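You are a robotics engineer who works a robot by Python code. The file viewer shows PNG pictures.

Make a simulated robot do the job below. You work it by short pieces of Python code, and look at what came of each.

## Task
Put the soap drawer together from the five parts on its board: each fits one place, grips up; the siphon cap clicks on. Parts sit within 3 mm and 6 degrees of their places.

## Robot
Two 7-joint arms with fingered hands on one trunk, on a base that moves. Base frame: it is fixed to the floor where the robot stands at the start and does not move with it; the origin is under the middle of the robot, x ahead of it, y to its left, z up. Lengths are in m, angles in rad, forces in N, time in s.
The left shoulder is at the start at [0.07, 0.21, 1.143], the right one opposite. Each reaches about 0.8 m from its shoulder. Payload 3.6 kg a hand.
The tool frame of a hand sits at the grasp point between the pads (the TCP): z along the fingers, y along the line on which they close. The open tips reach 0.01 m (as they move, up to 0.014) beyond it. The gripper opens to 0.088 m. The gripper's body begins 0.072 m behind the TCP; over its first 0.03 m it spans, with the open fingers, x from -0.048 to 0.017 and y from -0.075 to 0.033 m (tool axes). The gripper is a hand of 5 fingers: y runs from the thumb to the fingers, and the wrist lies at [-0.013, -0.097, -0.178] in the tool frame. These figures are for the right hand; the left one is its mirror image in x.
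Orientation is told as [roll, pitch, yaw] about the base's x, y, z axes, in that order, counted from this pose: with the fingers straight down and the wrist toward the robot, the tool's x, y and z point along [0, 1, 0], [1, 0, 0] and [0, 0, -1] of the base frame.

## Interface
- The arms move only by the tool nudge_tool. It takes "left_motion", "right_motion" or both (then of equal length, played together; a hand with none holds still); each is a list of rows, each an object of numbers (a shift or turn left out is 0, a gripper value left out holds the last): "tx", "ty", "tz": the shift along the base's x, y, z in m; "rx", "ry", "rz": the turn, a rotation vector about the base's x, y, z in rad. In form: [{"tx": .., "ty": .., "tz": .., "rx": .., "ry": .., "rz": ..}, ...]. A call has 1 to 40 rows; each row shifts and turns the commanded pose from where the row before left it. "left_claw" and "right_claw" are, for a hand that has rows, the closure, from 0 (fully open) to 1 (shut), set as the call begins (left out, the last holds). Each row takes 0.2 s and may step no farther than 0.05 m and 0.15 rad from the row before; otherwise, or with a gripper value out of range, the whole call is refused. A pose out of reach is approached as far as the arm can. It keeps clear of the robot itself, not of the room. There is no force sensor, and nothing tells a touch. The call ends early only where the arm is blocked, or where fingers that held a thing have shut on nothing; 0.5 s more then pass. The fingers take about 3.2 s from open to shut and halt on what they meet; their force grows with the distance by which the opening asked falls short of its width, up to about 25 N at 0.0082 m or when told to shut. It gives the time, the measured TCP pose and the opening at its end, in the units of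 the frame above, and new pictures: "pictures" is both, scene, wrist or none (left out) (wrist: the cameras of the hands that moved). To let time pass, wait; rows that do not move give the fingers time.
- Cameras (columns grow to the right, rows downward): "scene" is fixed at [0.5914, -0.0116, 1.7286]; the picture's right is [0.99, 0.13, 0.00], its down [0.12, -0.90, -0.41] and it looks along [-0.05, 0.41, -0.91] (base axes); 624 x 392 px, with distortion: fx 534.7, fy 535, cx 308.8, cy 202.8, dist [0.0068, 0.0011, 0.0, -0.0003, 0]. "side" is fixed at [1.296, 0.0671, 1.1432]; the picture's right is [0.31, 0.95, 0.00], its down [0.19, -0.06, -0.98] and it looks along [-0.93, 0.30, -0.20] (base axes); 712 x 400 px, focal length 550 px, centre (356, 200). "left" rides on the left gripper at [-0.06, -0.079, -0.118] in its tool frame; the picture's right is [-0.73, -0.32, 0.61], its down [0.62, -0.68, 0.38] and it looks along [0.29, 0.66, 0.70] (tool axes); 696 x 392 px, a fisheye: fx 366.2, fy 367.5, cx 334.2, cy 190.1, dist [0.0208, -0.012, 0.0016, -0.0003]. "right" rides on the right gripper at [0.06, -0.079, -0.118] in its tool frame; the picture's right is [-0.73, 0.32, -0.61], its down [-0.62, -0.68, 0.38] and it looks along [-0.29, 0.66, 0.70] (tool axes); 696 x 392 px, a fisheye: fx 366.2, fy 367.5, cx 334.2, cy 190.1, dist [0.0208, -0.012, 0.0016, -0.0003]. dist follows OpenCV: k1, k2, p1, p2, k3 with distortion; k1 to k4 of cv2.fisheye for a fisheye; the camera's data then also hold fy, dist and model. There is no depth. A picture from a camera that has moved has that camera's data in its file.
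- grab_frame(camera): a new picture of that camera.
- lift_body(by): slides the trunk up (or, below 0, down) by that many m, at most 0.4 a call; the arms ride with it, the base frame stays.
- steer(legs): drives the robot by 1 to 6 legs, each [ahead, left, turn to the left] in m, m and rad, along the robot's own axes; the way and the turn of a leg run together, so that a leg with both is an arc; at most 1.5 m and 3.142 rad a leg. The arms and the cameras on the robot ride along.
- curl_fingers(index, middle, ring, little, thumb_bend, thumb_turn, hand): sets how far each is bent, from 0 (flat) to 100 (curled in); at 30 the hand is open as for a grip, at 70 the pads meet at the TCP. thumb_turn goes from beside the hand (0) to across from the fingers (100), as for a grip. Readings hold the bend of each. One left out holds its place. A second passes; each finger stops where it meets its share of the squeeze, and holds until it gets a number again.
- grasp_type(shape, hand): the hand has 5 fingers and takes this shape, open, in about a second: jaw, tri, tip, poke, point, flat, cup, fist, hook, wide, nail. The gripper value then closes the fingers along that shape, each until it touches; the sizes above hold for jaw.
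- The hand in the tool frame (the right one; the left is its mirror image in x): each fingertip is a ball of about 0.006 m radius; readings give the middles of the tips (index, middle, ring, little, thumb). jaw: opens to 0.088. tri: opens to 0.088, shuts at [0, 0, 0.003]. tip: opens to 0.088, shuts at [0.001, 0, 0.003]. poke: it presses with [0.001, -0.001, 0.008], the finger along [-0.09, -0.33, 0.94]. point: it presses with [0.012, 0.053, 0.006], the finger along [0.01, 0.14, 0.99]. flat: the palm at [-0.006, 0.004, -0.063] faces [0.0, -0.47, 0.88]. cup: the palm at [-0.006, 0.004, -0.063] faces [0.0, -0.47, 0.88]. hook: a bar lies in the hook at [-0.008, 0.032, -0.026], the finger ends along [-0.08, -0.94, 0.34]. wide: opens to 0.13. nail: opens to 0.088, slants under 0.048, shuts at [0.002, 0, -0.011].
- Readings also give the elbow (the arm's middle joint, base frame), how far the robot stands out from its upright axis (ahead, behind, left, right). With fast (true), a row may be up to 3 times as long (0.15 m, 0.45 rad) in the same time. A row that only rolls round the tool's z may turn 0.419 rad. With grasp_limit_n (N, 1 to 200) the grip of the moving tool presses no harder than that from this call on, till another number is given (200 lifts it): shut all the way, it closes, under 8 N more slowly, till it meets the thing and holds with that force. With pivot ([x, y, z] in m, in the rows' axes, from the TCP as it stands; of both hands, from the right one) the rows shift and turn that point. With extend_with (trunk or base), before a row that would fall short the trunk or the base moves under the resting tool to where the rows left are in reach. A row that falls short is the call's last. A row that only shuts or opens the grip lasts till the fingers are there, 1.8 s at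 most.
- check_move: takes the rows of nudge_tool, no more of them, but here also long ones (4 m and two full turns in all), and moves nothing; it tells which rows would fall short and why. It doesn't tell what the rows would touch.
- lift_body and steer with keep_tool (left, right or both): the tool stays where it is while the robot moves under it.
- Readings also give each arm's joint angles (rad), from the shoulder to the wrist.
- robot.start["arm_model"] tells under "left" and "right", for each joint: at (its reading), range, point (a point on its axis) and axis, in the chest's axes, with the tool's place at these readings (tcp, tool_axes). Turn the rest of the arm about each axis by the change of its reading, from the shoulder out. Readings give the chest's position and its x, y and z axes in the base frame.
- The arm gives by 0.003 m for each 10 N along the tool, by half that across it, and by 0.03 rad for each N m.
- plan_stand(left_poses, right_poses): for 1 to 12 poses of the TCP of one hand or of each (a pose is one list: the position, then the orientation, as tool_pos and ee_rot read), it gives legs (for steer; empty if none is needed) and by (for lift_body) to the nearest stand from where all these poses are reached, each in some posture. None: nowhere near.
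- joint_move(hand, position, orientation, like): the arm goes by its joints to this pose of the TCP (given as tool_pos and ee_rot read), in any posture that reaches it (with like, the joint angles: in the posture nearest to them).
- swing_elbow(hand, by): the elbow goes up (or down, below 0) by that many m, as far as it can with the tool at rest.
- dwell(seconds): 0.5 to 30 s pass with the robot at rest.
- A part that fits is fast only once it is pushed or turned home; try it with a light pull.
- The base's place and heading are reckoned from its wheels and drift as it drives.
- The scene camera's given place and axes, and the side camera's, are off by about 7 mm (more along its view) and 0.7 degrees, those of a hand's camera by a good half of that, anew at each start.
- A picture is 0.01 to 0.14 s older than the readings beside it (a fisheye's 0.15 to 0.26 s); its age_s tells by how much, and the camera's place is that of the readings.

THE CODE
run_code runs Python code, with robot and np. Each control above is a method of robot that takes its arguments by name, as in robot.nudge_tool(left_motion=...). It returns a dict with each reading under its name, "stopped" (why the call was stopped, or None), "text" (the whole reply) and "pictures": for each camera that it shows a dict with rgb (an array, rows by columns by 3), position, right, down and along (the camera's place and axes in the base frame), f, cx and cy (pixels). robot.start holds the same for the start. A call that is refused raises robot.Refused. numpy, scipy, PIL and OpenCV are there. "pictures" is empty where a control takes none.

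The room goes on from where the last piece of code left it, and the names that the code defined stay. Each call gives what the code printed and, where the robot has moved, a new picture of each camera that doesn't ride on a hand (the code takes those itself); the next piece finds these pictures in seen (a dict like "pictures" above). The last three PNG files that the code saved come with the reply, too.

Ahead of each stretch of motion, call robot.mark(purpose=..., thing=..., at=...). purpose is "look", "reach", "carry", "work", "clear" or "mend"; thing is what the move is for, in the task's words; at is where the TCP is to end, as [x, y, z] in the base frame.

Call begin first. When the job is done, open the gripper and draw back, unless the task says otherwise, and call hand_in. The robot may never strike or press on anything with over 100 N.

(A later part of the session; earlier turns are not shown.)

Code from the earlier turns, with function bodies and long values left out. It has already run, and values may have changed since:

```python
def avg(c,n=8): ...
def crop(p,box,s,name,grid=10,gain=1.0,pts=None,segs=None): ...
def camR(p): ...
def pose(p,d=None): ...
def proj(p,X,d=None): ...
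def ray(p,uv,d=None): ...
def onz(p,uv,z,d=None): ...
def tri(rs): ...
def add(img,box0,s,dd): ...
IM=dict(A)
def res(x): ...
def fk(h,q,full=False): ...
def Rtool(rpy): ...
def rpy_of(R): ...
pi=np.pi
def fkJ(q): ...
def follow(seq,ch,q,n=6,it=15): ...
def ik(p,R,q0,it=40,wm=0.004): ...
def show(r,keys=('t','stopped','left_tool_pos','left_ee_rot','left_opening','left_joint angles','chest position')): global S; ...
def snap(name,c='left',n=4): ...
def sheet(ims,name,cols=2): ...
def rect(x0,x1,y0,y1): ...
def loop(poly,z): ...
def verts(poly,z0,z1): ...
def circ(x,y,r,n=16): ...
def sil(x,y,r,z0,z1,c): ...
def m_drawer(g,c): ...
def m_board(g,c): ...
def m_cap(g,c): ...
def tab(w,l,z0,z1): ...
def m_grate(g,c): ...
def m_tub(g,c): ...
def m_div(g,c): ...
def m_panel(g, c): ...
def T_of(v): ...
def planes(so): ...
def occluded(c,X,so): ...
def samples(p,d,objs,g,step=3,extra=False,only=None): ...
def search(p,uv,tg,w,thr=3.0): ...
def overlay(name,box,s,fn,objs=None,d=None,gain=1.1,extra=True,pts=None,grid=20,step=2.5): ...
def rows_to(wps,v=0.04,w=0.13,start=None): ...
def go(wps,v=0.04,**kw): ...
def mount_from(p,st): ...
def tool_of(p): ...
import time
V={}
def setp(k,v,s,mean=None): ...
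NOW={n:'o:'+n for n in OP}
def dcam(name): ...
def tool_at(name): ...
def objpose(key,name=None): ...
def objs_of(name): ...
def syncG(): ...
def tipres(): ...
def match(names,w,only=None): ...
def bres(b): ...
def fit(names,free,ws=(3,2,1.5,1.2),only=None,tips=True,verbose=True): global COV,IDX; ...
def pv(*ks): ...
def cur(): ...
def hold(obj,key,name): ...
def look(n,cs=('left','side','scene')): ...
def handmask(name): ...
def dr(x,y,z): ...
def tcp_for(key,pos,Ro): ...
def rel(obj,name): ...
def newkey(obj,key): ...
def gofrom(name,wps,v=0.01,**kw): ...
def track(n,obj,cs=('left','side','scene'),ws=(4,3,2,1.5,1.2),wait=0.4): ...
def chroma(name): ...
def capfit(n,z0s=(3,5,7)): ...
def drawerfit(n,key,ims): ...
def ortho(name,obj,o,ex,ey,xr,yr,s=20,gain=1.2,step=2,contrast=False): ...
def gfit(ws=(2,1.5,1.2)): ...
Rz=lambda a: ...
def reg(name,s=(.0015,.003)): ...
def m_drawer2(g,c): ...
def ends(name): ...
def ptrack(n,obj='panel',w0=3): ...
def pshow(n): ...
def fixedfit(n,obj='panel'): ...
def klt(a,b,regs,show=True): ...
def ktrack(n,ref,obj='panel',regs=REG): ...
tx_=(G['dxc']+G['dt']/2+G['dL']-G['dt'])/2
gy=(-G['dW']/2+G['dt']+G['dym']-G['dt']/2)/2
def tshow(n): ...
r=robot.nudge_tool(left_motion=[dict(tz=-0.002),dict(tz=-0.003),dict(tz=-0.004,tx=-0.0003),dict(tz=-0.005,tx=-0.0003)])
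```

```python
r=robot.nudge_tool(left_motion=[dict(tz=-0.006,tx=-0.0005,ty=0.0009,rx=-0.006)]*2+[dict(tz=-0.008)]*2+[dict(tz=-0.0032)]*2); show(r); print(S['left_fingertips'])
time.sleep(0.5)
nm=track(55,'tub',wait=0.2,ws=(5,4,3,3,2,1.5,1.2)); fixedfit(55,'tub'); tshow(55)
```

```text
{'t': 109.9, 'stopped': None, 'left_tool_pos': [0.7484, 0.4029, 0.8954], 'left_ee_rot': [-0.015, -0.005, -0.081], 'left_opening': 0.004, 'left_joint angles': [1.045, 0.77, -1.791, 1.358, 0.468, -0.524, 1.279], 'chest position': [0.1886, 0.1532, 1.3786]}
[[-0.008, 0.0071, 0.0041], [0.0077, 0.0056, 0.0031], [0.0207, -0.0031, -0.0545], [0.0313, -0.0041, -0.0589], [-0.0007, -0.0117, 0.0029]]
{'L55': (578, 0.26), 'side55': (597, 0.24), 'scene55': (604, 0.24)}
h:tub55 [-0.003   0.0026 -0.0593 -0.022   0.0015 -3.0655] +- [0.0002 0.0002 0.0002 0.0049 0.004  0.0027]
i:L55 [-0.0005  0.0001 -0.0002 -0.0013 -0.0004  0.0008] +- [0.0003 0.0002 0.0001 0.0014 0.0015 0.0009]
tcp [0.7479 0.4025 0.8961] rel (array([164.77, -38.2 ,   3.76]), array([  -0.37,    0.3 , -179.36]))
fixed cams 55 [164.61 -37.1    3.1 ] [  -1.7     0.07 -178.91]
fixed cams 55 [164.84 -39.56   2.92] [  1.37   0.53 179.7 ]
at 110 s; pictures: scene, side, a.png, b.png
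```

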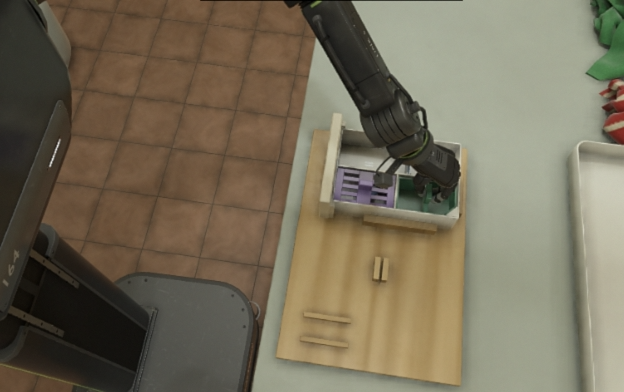

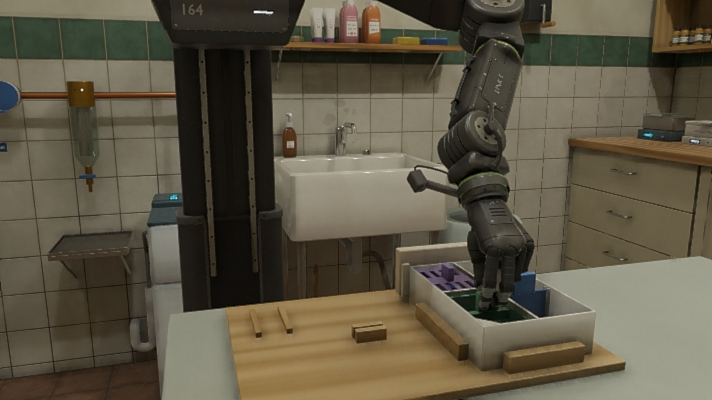

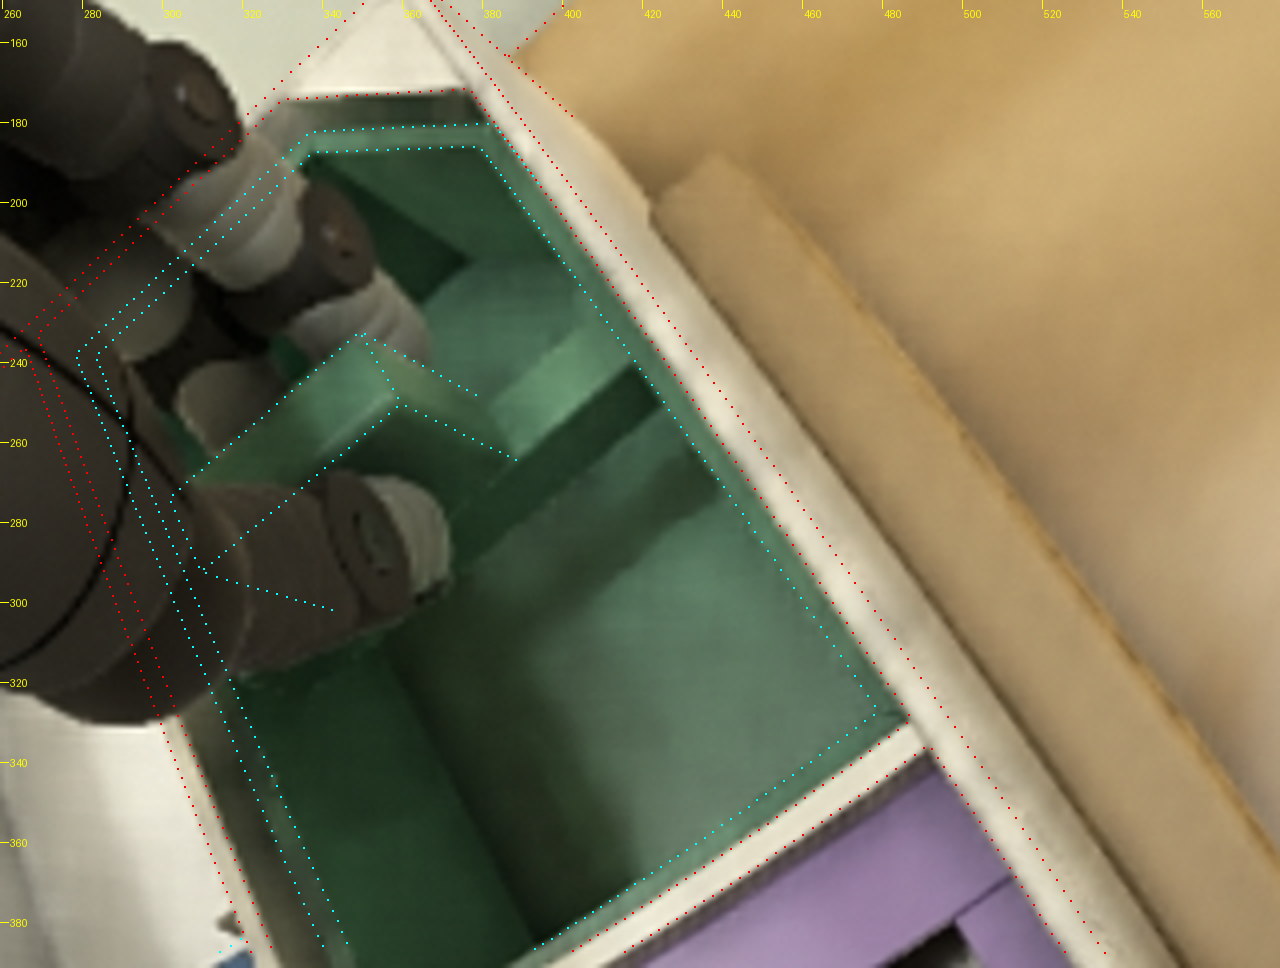

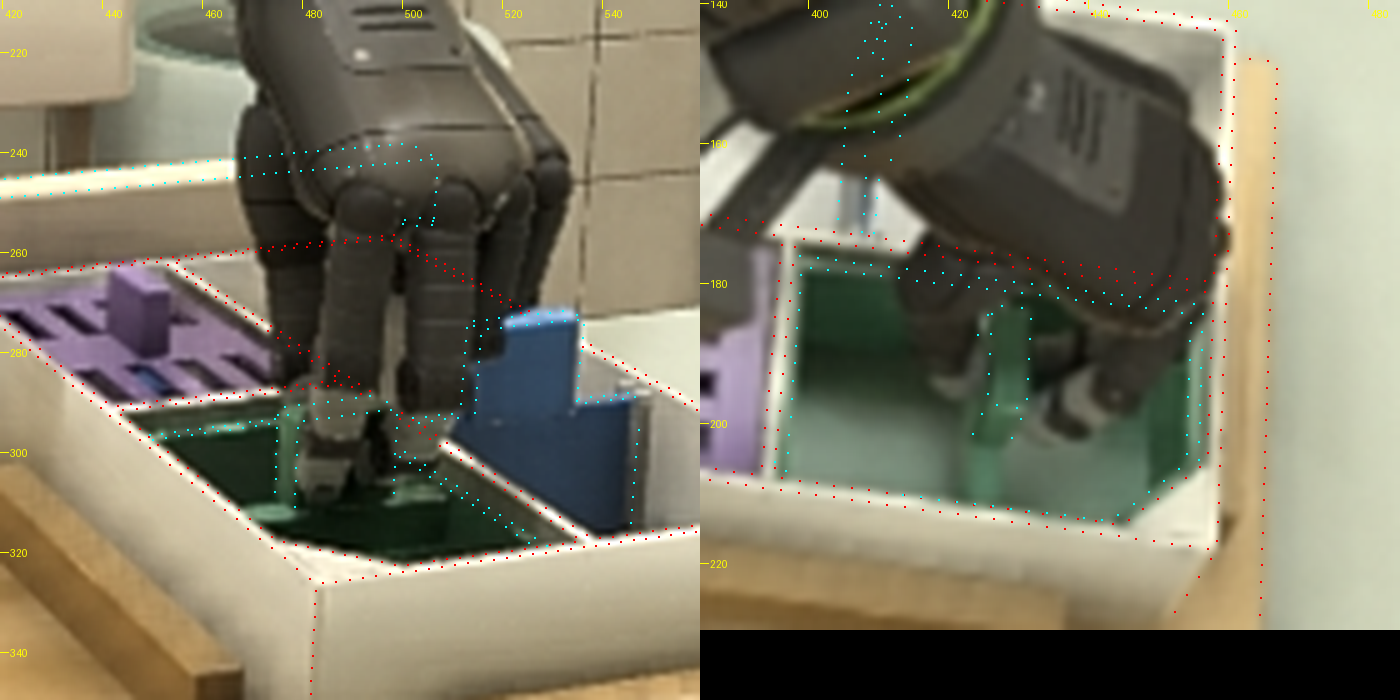

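```python
robot.mark(purpose='clear',thing='green tub',at=[0.63,0.48,1.05])
r=robot.nudge_tool(left_motion=[dict(tz=-0.0007),dict(tx=-0.001),dict(tx=-0.001)],left_claw=0.68); show(r)
p0,_=cur()
go([(p0+[0,0,0.035],None,0.018)])
go([([0.72,0.42,0.98],None,0.035),([0.63,0.48,1.05],[0,0,0],0.035)],left_claw=0.0)
yd=V[NOW['drawer']][2]
setp('w:tubS',np.r_[dr(tx_,gy,3.2),0,0,yd+pi],np.array([.002,.002,.003,.04,.04,.03])); NOW['tub']='w:tubS'
setp('w:grateS',np.r_[dr(55.8,gy,47),0,0,yd-pi/2],np.array([.002,.002,.003,.04,.04,.03])); NOW['grate']='w:grateS'
time.sleep(0.6); nm=look(56)
fit(nm,lambda k:k in('i:L56',),ws=(4,3,2),tips=False)
fit(nm,lambda k:k in('i:L56','w:tubS','w:grateS','w:divS','w:panelS','o:drawer4'),ws=(2.5,2,1.5,1.2),tips=False)
for o in ('tub','grate','div','panel'): print(o,*rel(o,'L56'))
pv('o:drawer','o:drawer4')
crop(IM['L56'],(300,60,696,392),3.4,'a.png',grid=0,gain=1.15)
crop(IM['side56'],(380,225,630,390),5,'b.png',grid=0,gain=1.2)
crop(IM['scene56'],(300,100,480,245),6,'c.png',grid=0)
```

```text
{'t': 111.9, 'stopped': None, 'left_tool_pos': [0.7464, 0.4034, 0.8909], 'left_ee_rot': [-0.015, -0.003, -0.081], 'left_opening': 0.0264, 'left_joint angles': [1.035, 0.77, -1.787, 1.356, 0.456, -0.522, 1.286], 'chest position': [0.1889, 0.156, 1.3778]}
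{'t': 112.9, 'stopped': None, 'left_tool_pos': [0.7459, 0.4033, 0.9271], 'left_ee_rot': [-0.014, -0.004, -0.08], 'left_opening': 0.0264, 'left_joint angles': [1.103, 0.836, -1.785, 1.478, 0.518, -0.59, 1.239], 'chest position': [0.1888, 0.156, 1.3778]}
{'t': 114.6, 'stopped': None, 'left_tool_pos': [0.6299, 0.482, 1.0509], 'left_ee_rot': [-0.003, -0.003, -0.001], 'left_opening': 0.0822, 'left_joint angles': [1.271, 1.417, -1.784, 2.142, 0.592, -0.799, 1.168], 'chest position': [0.1877, 0.1551, 1.3775]}
{'L56': (1548, 0.35), 'side56': (816, 0.29), 'scene56': (875, 0.27)}
{'L56': (1474, 0.22), 'side56': (804, 0.26), 'scene56': (829, 0.19)}
tub [164.33 -38.09   3.78] [  -0.33   -0.27 -179.03]
grate [ 56.32 -38.8   46.49] [  0.11   0.45 -89.7 ]
div [130.3   34.44   4.1 ] [-0.56 -0.22 -0.91]
panel [-0.45  0.36  9.37] [-0.12 -0.27 -0.01]
o:drawer [ 0.5822  0.4461 -0.0179] +- 
o:drawer4 [ 0.5814  0.4457 -0.0195] +- [0.0001 0.0001 0.001 ]
at 115 s; pictures: scene, side, a.png, b.png, c.png
```

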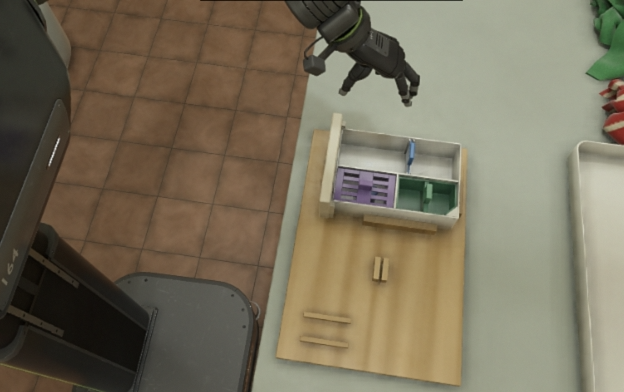

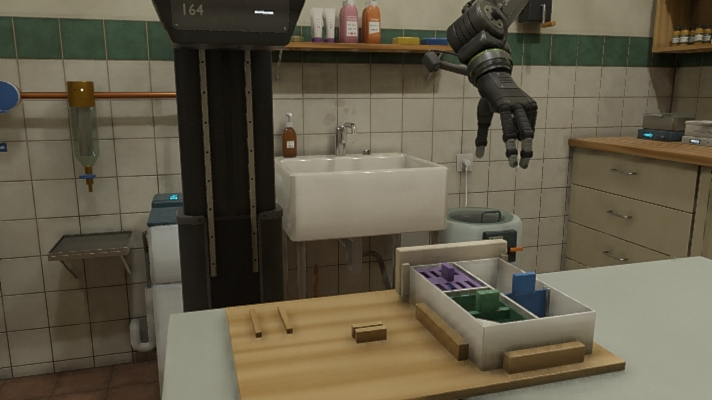

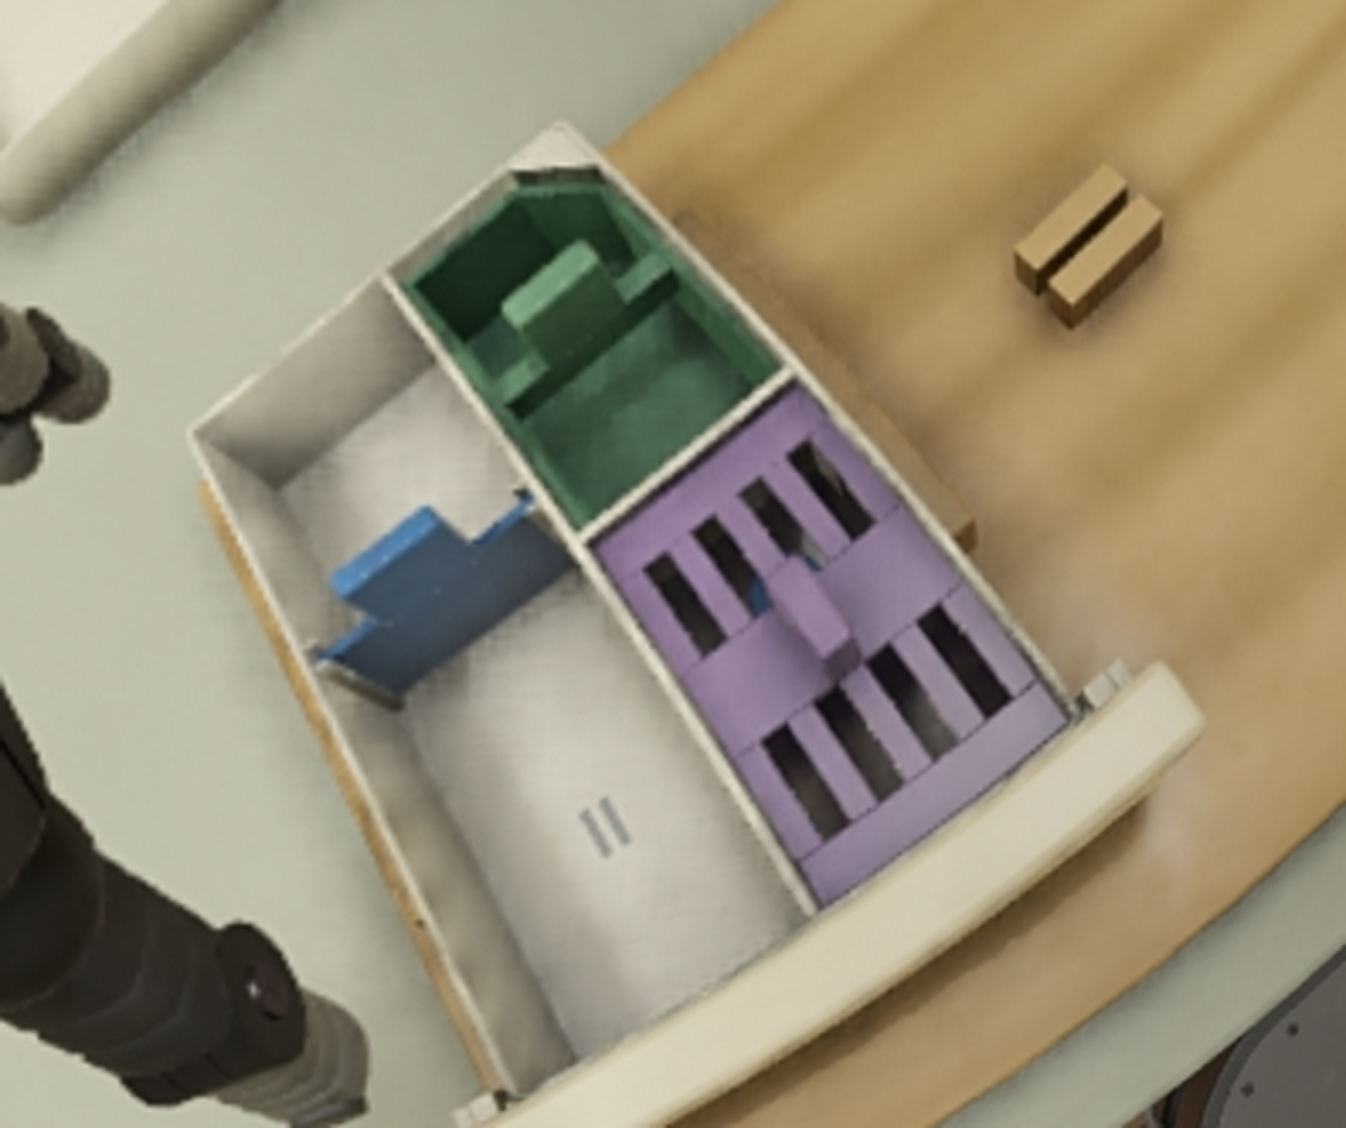

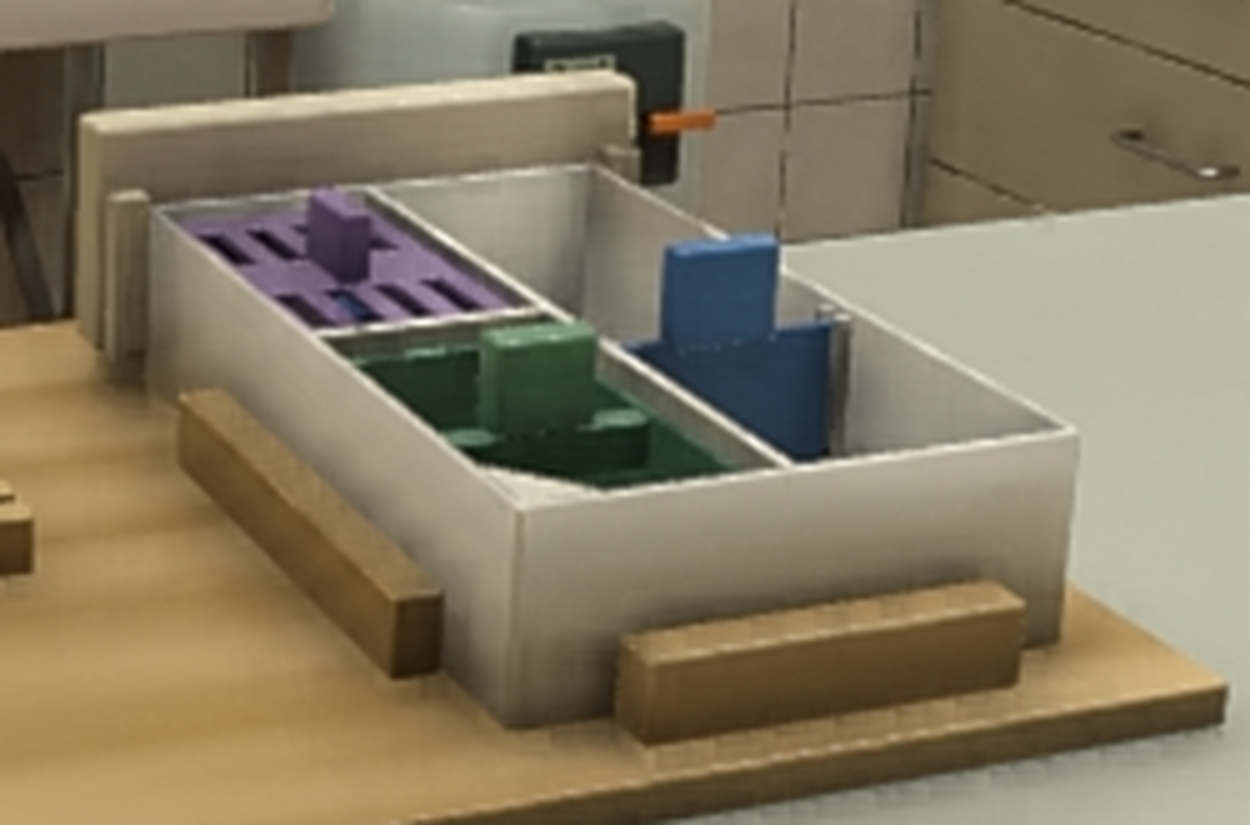

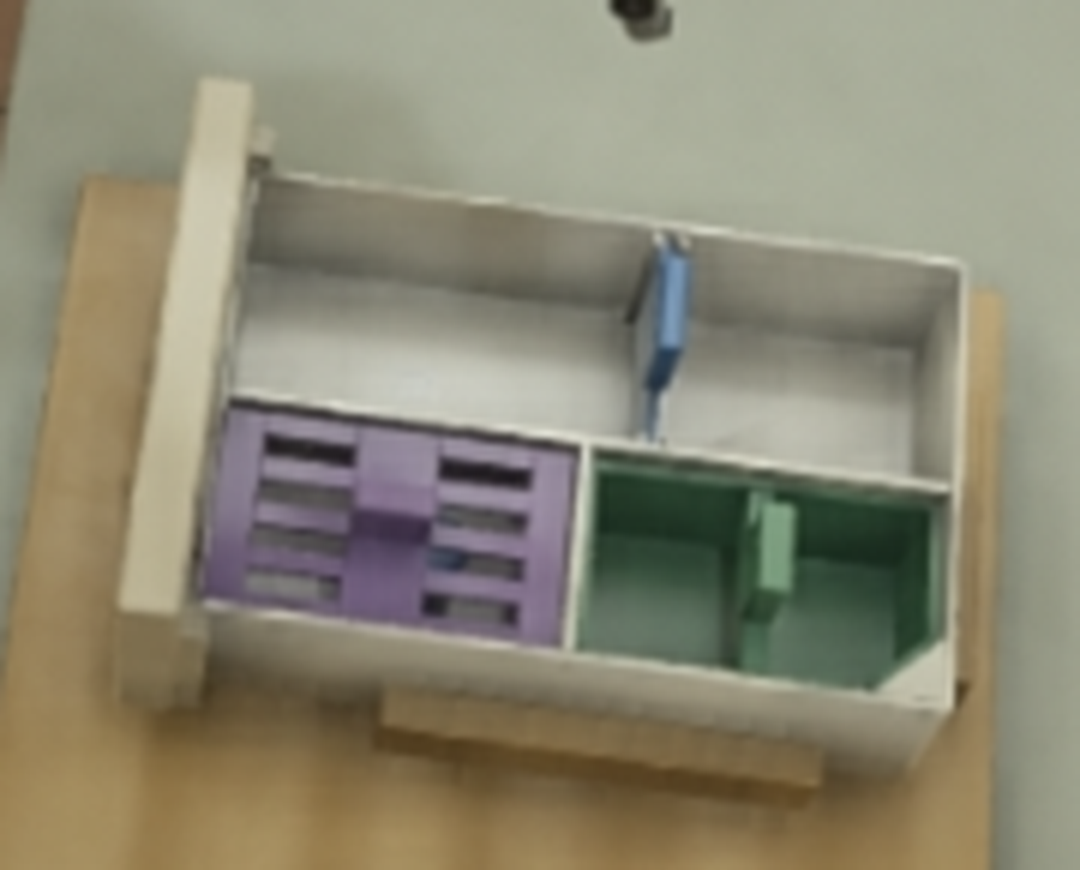

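Request:
hand_in()

```text
Handed in.
```

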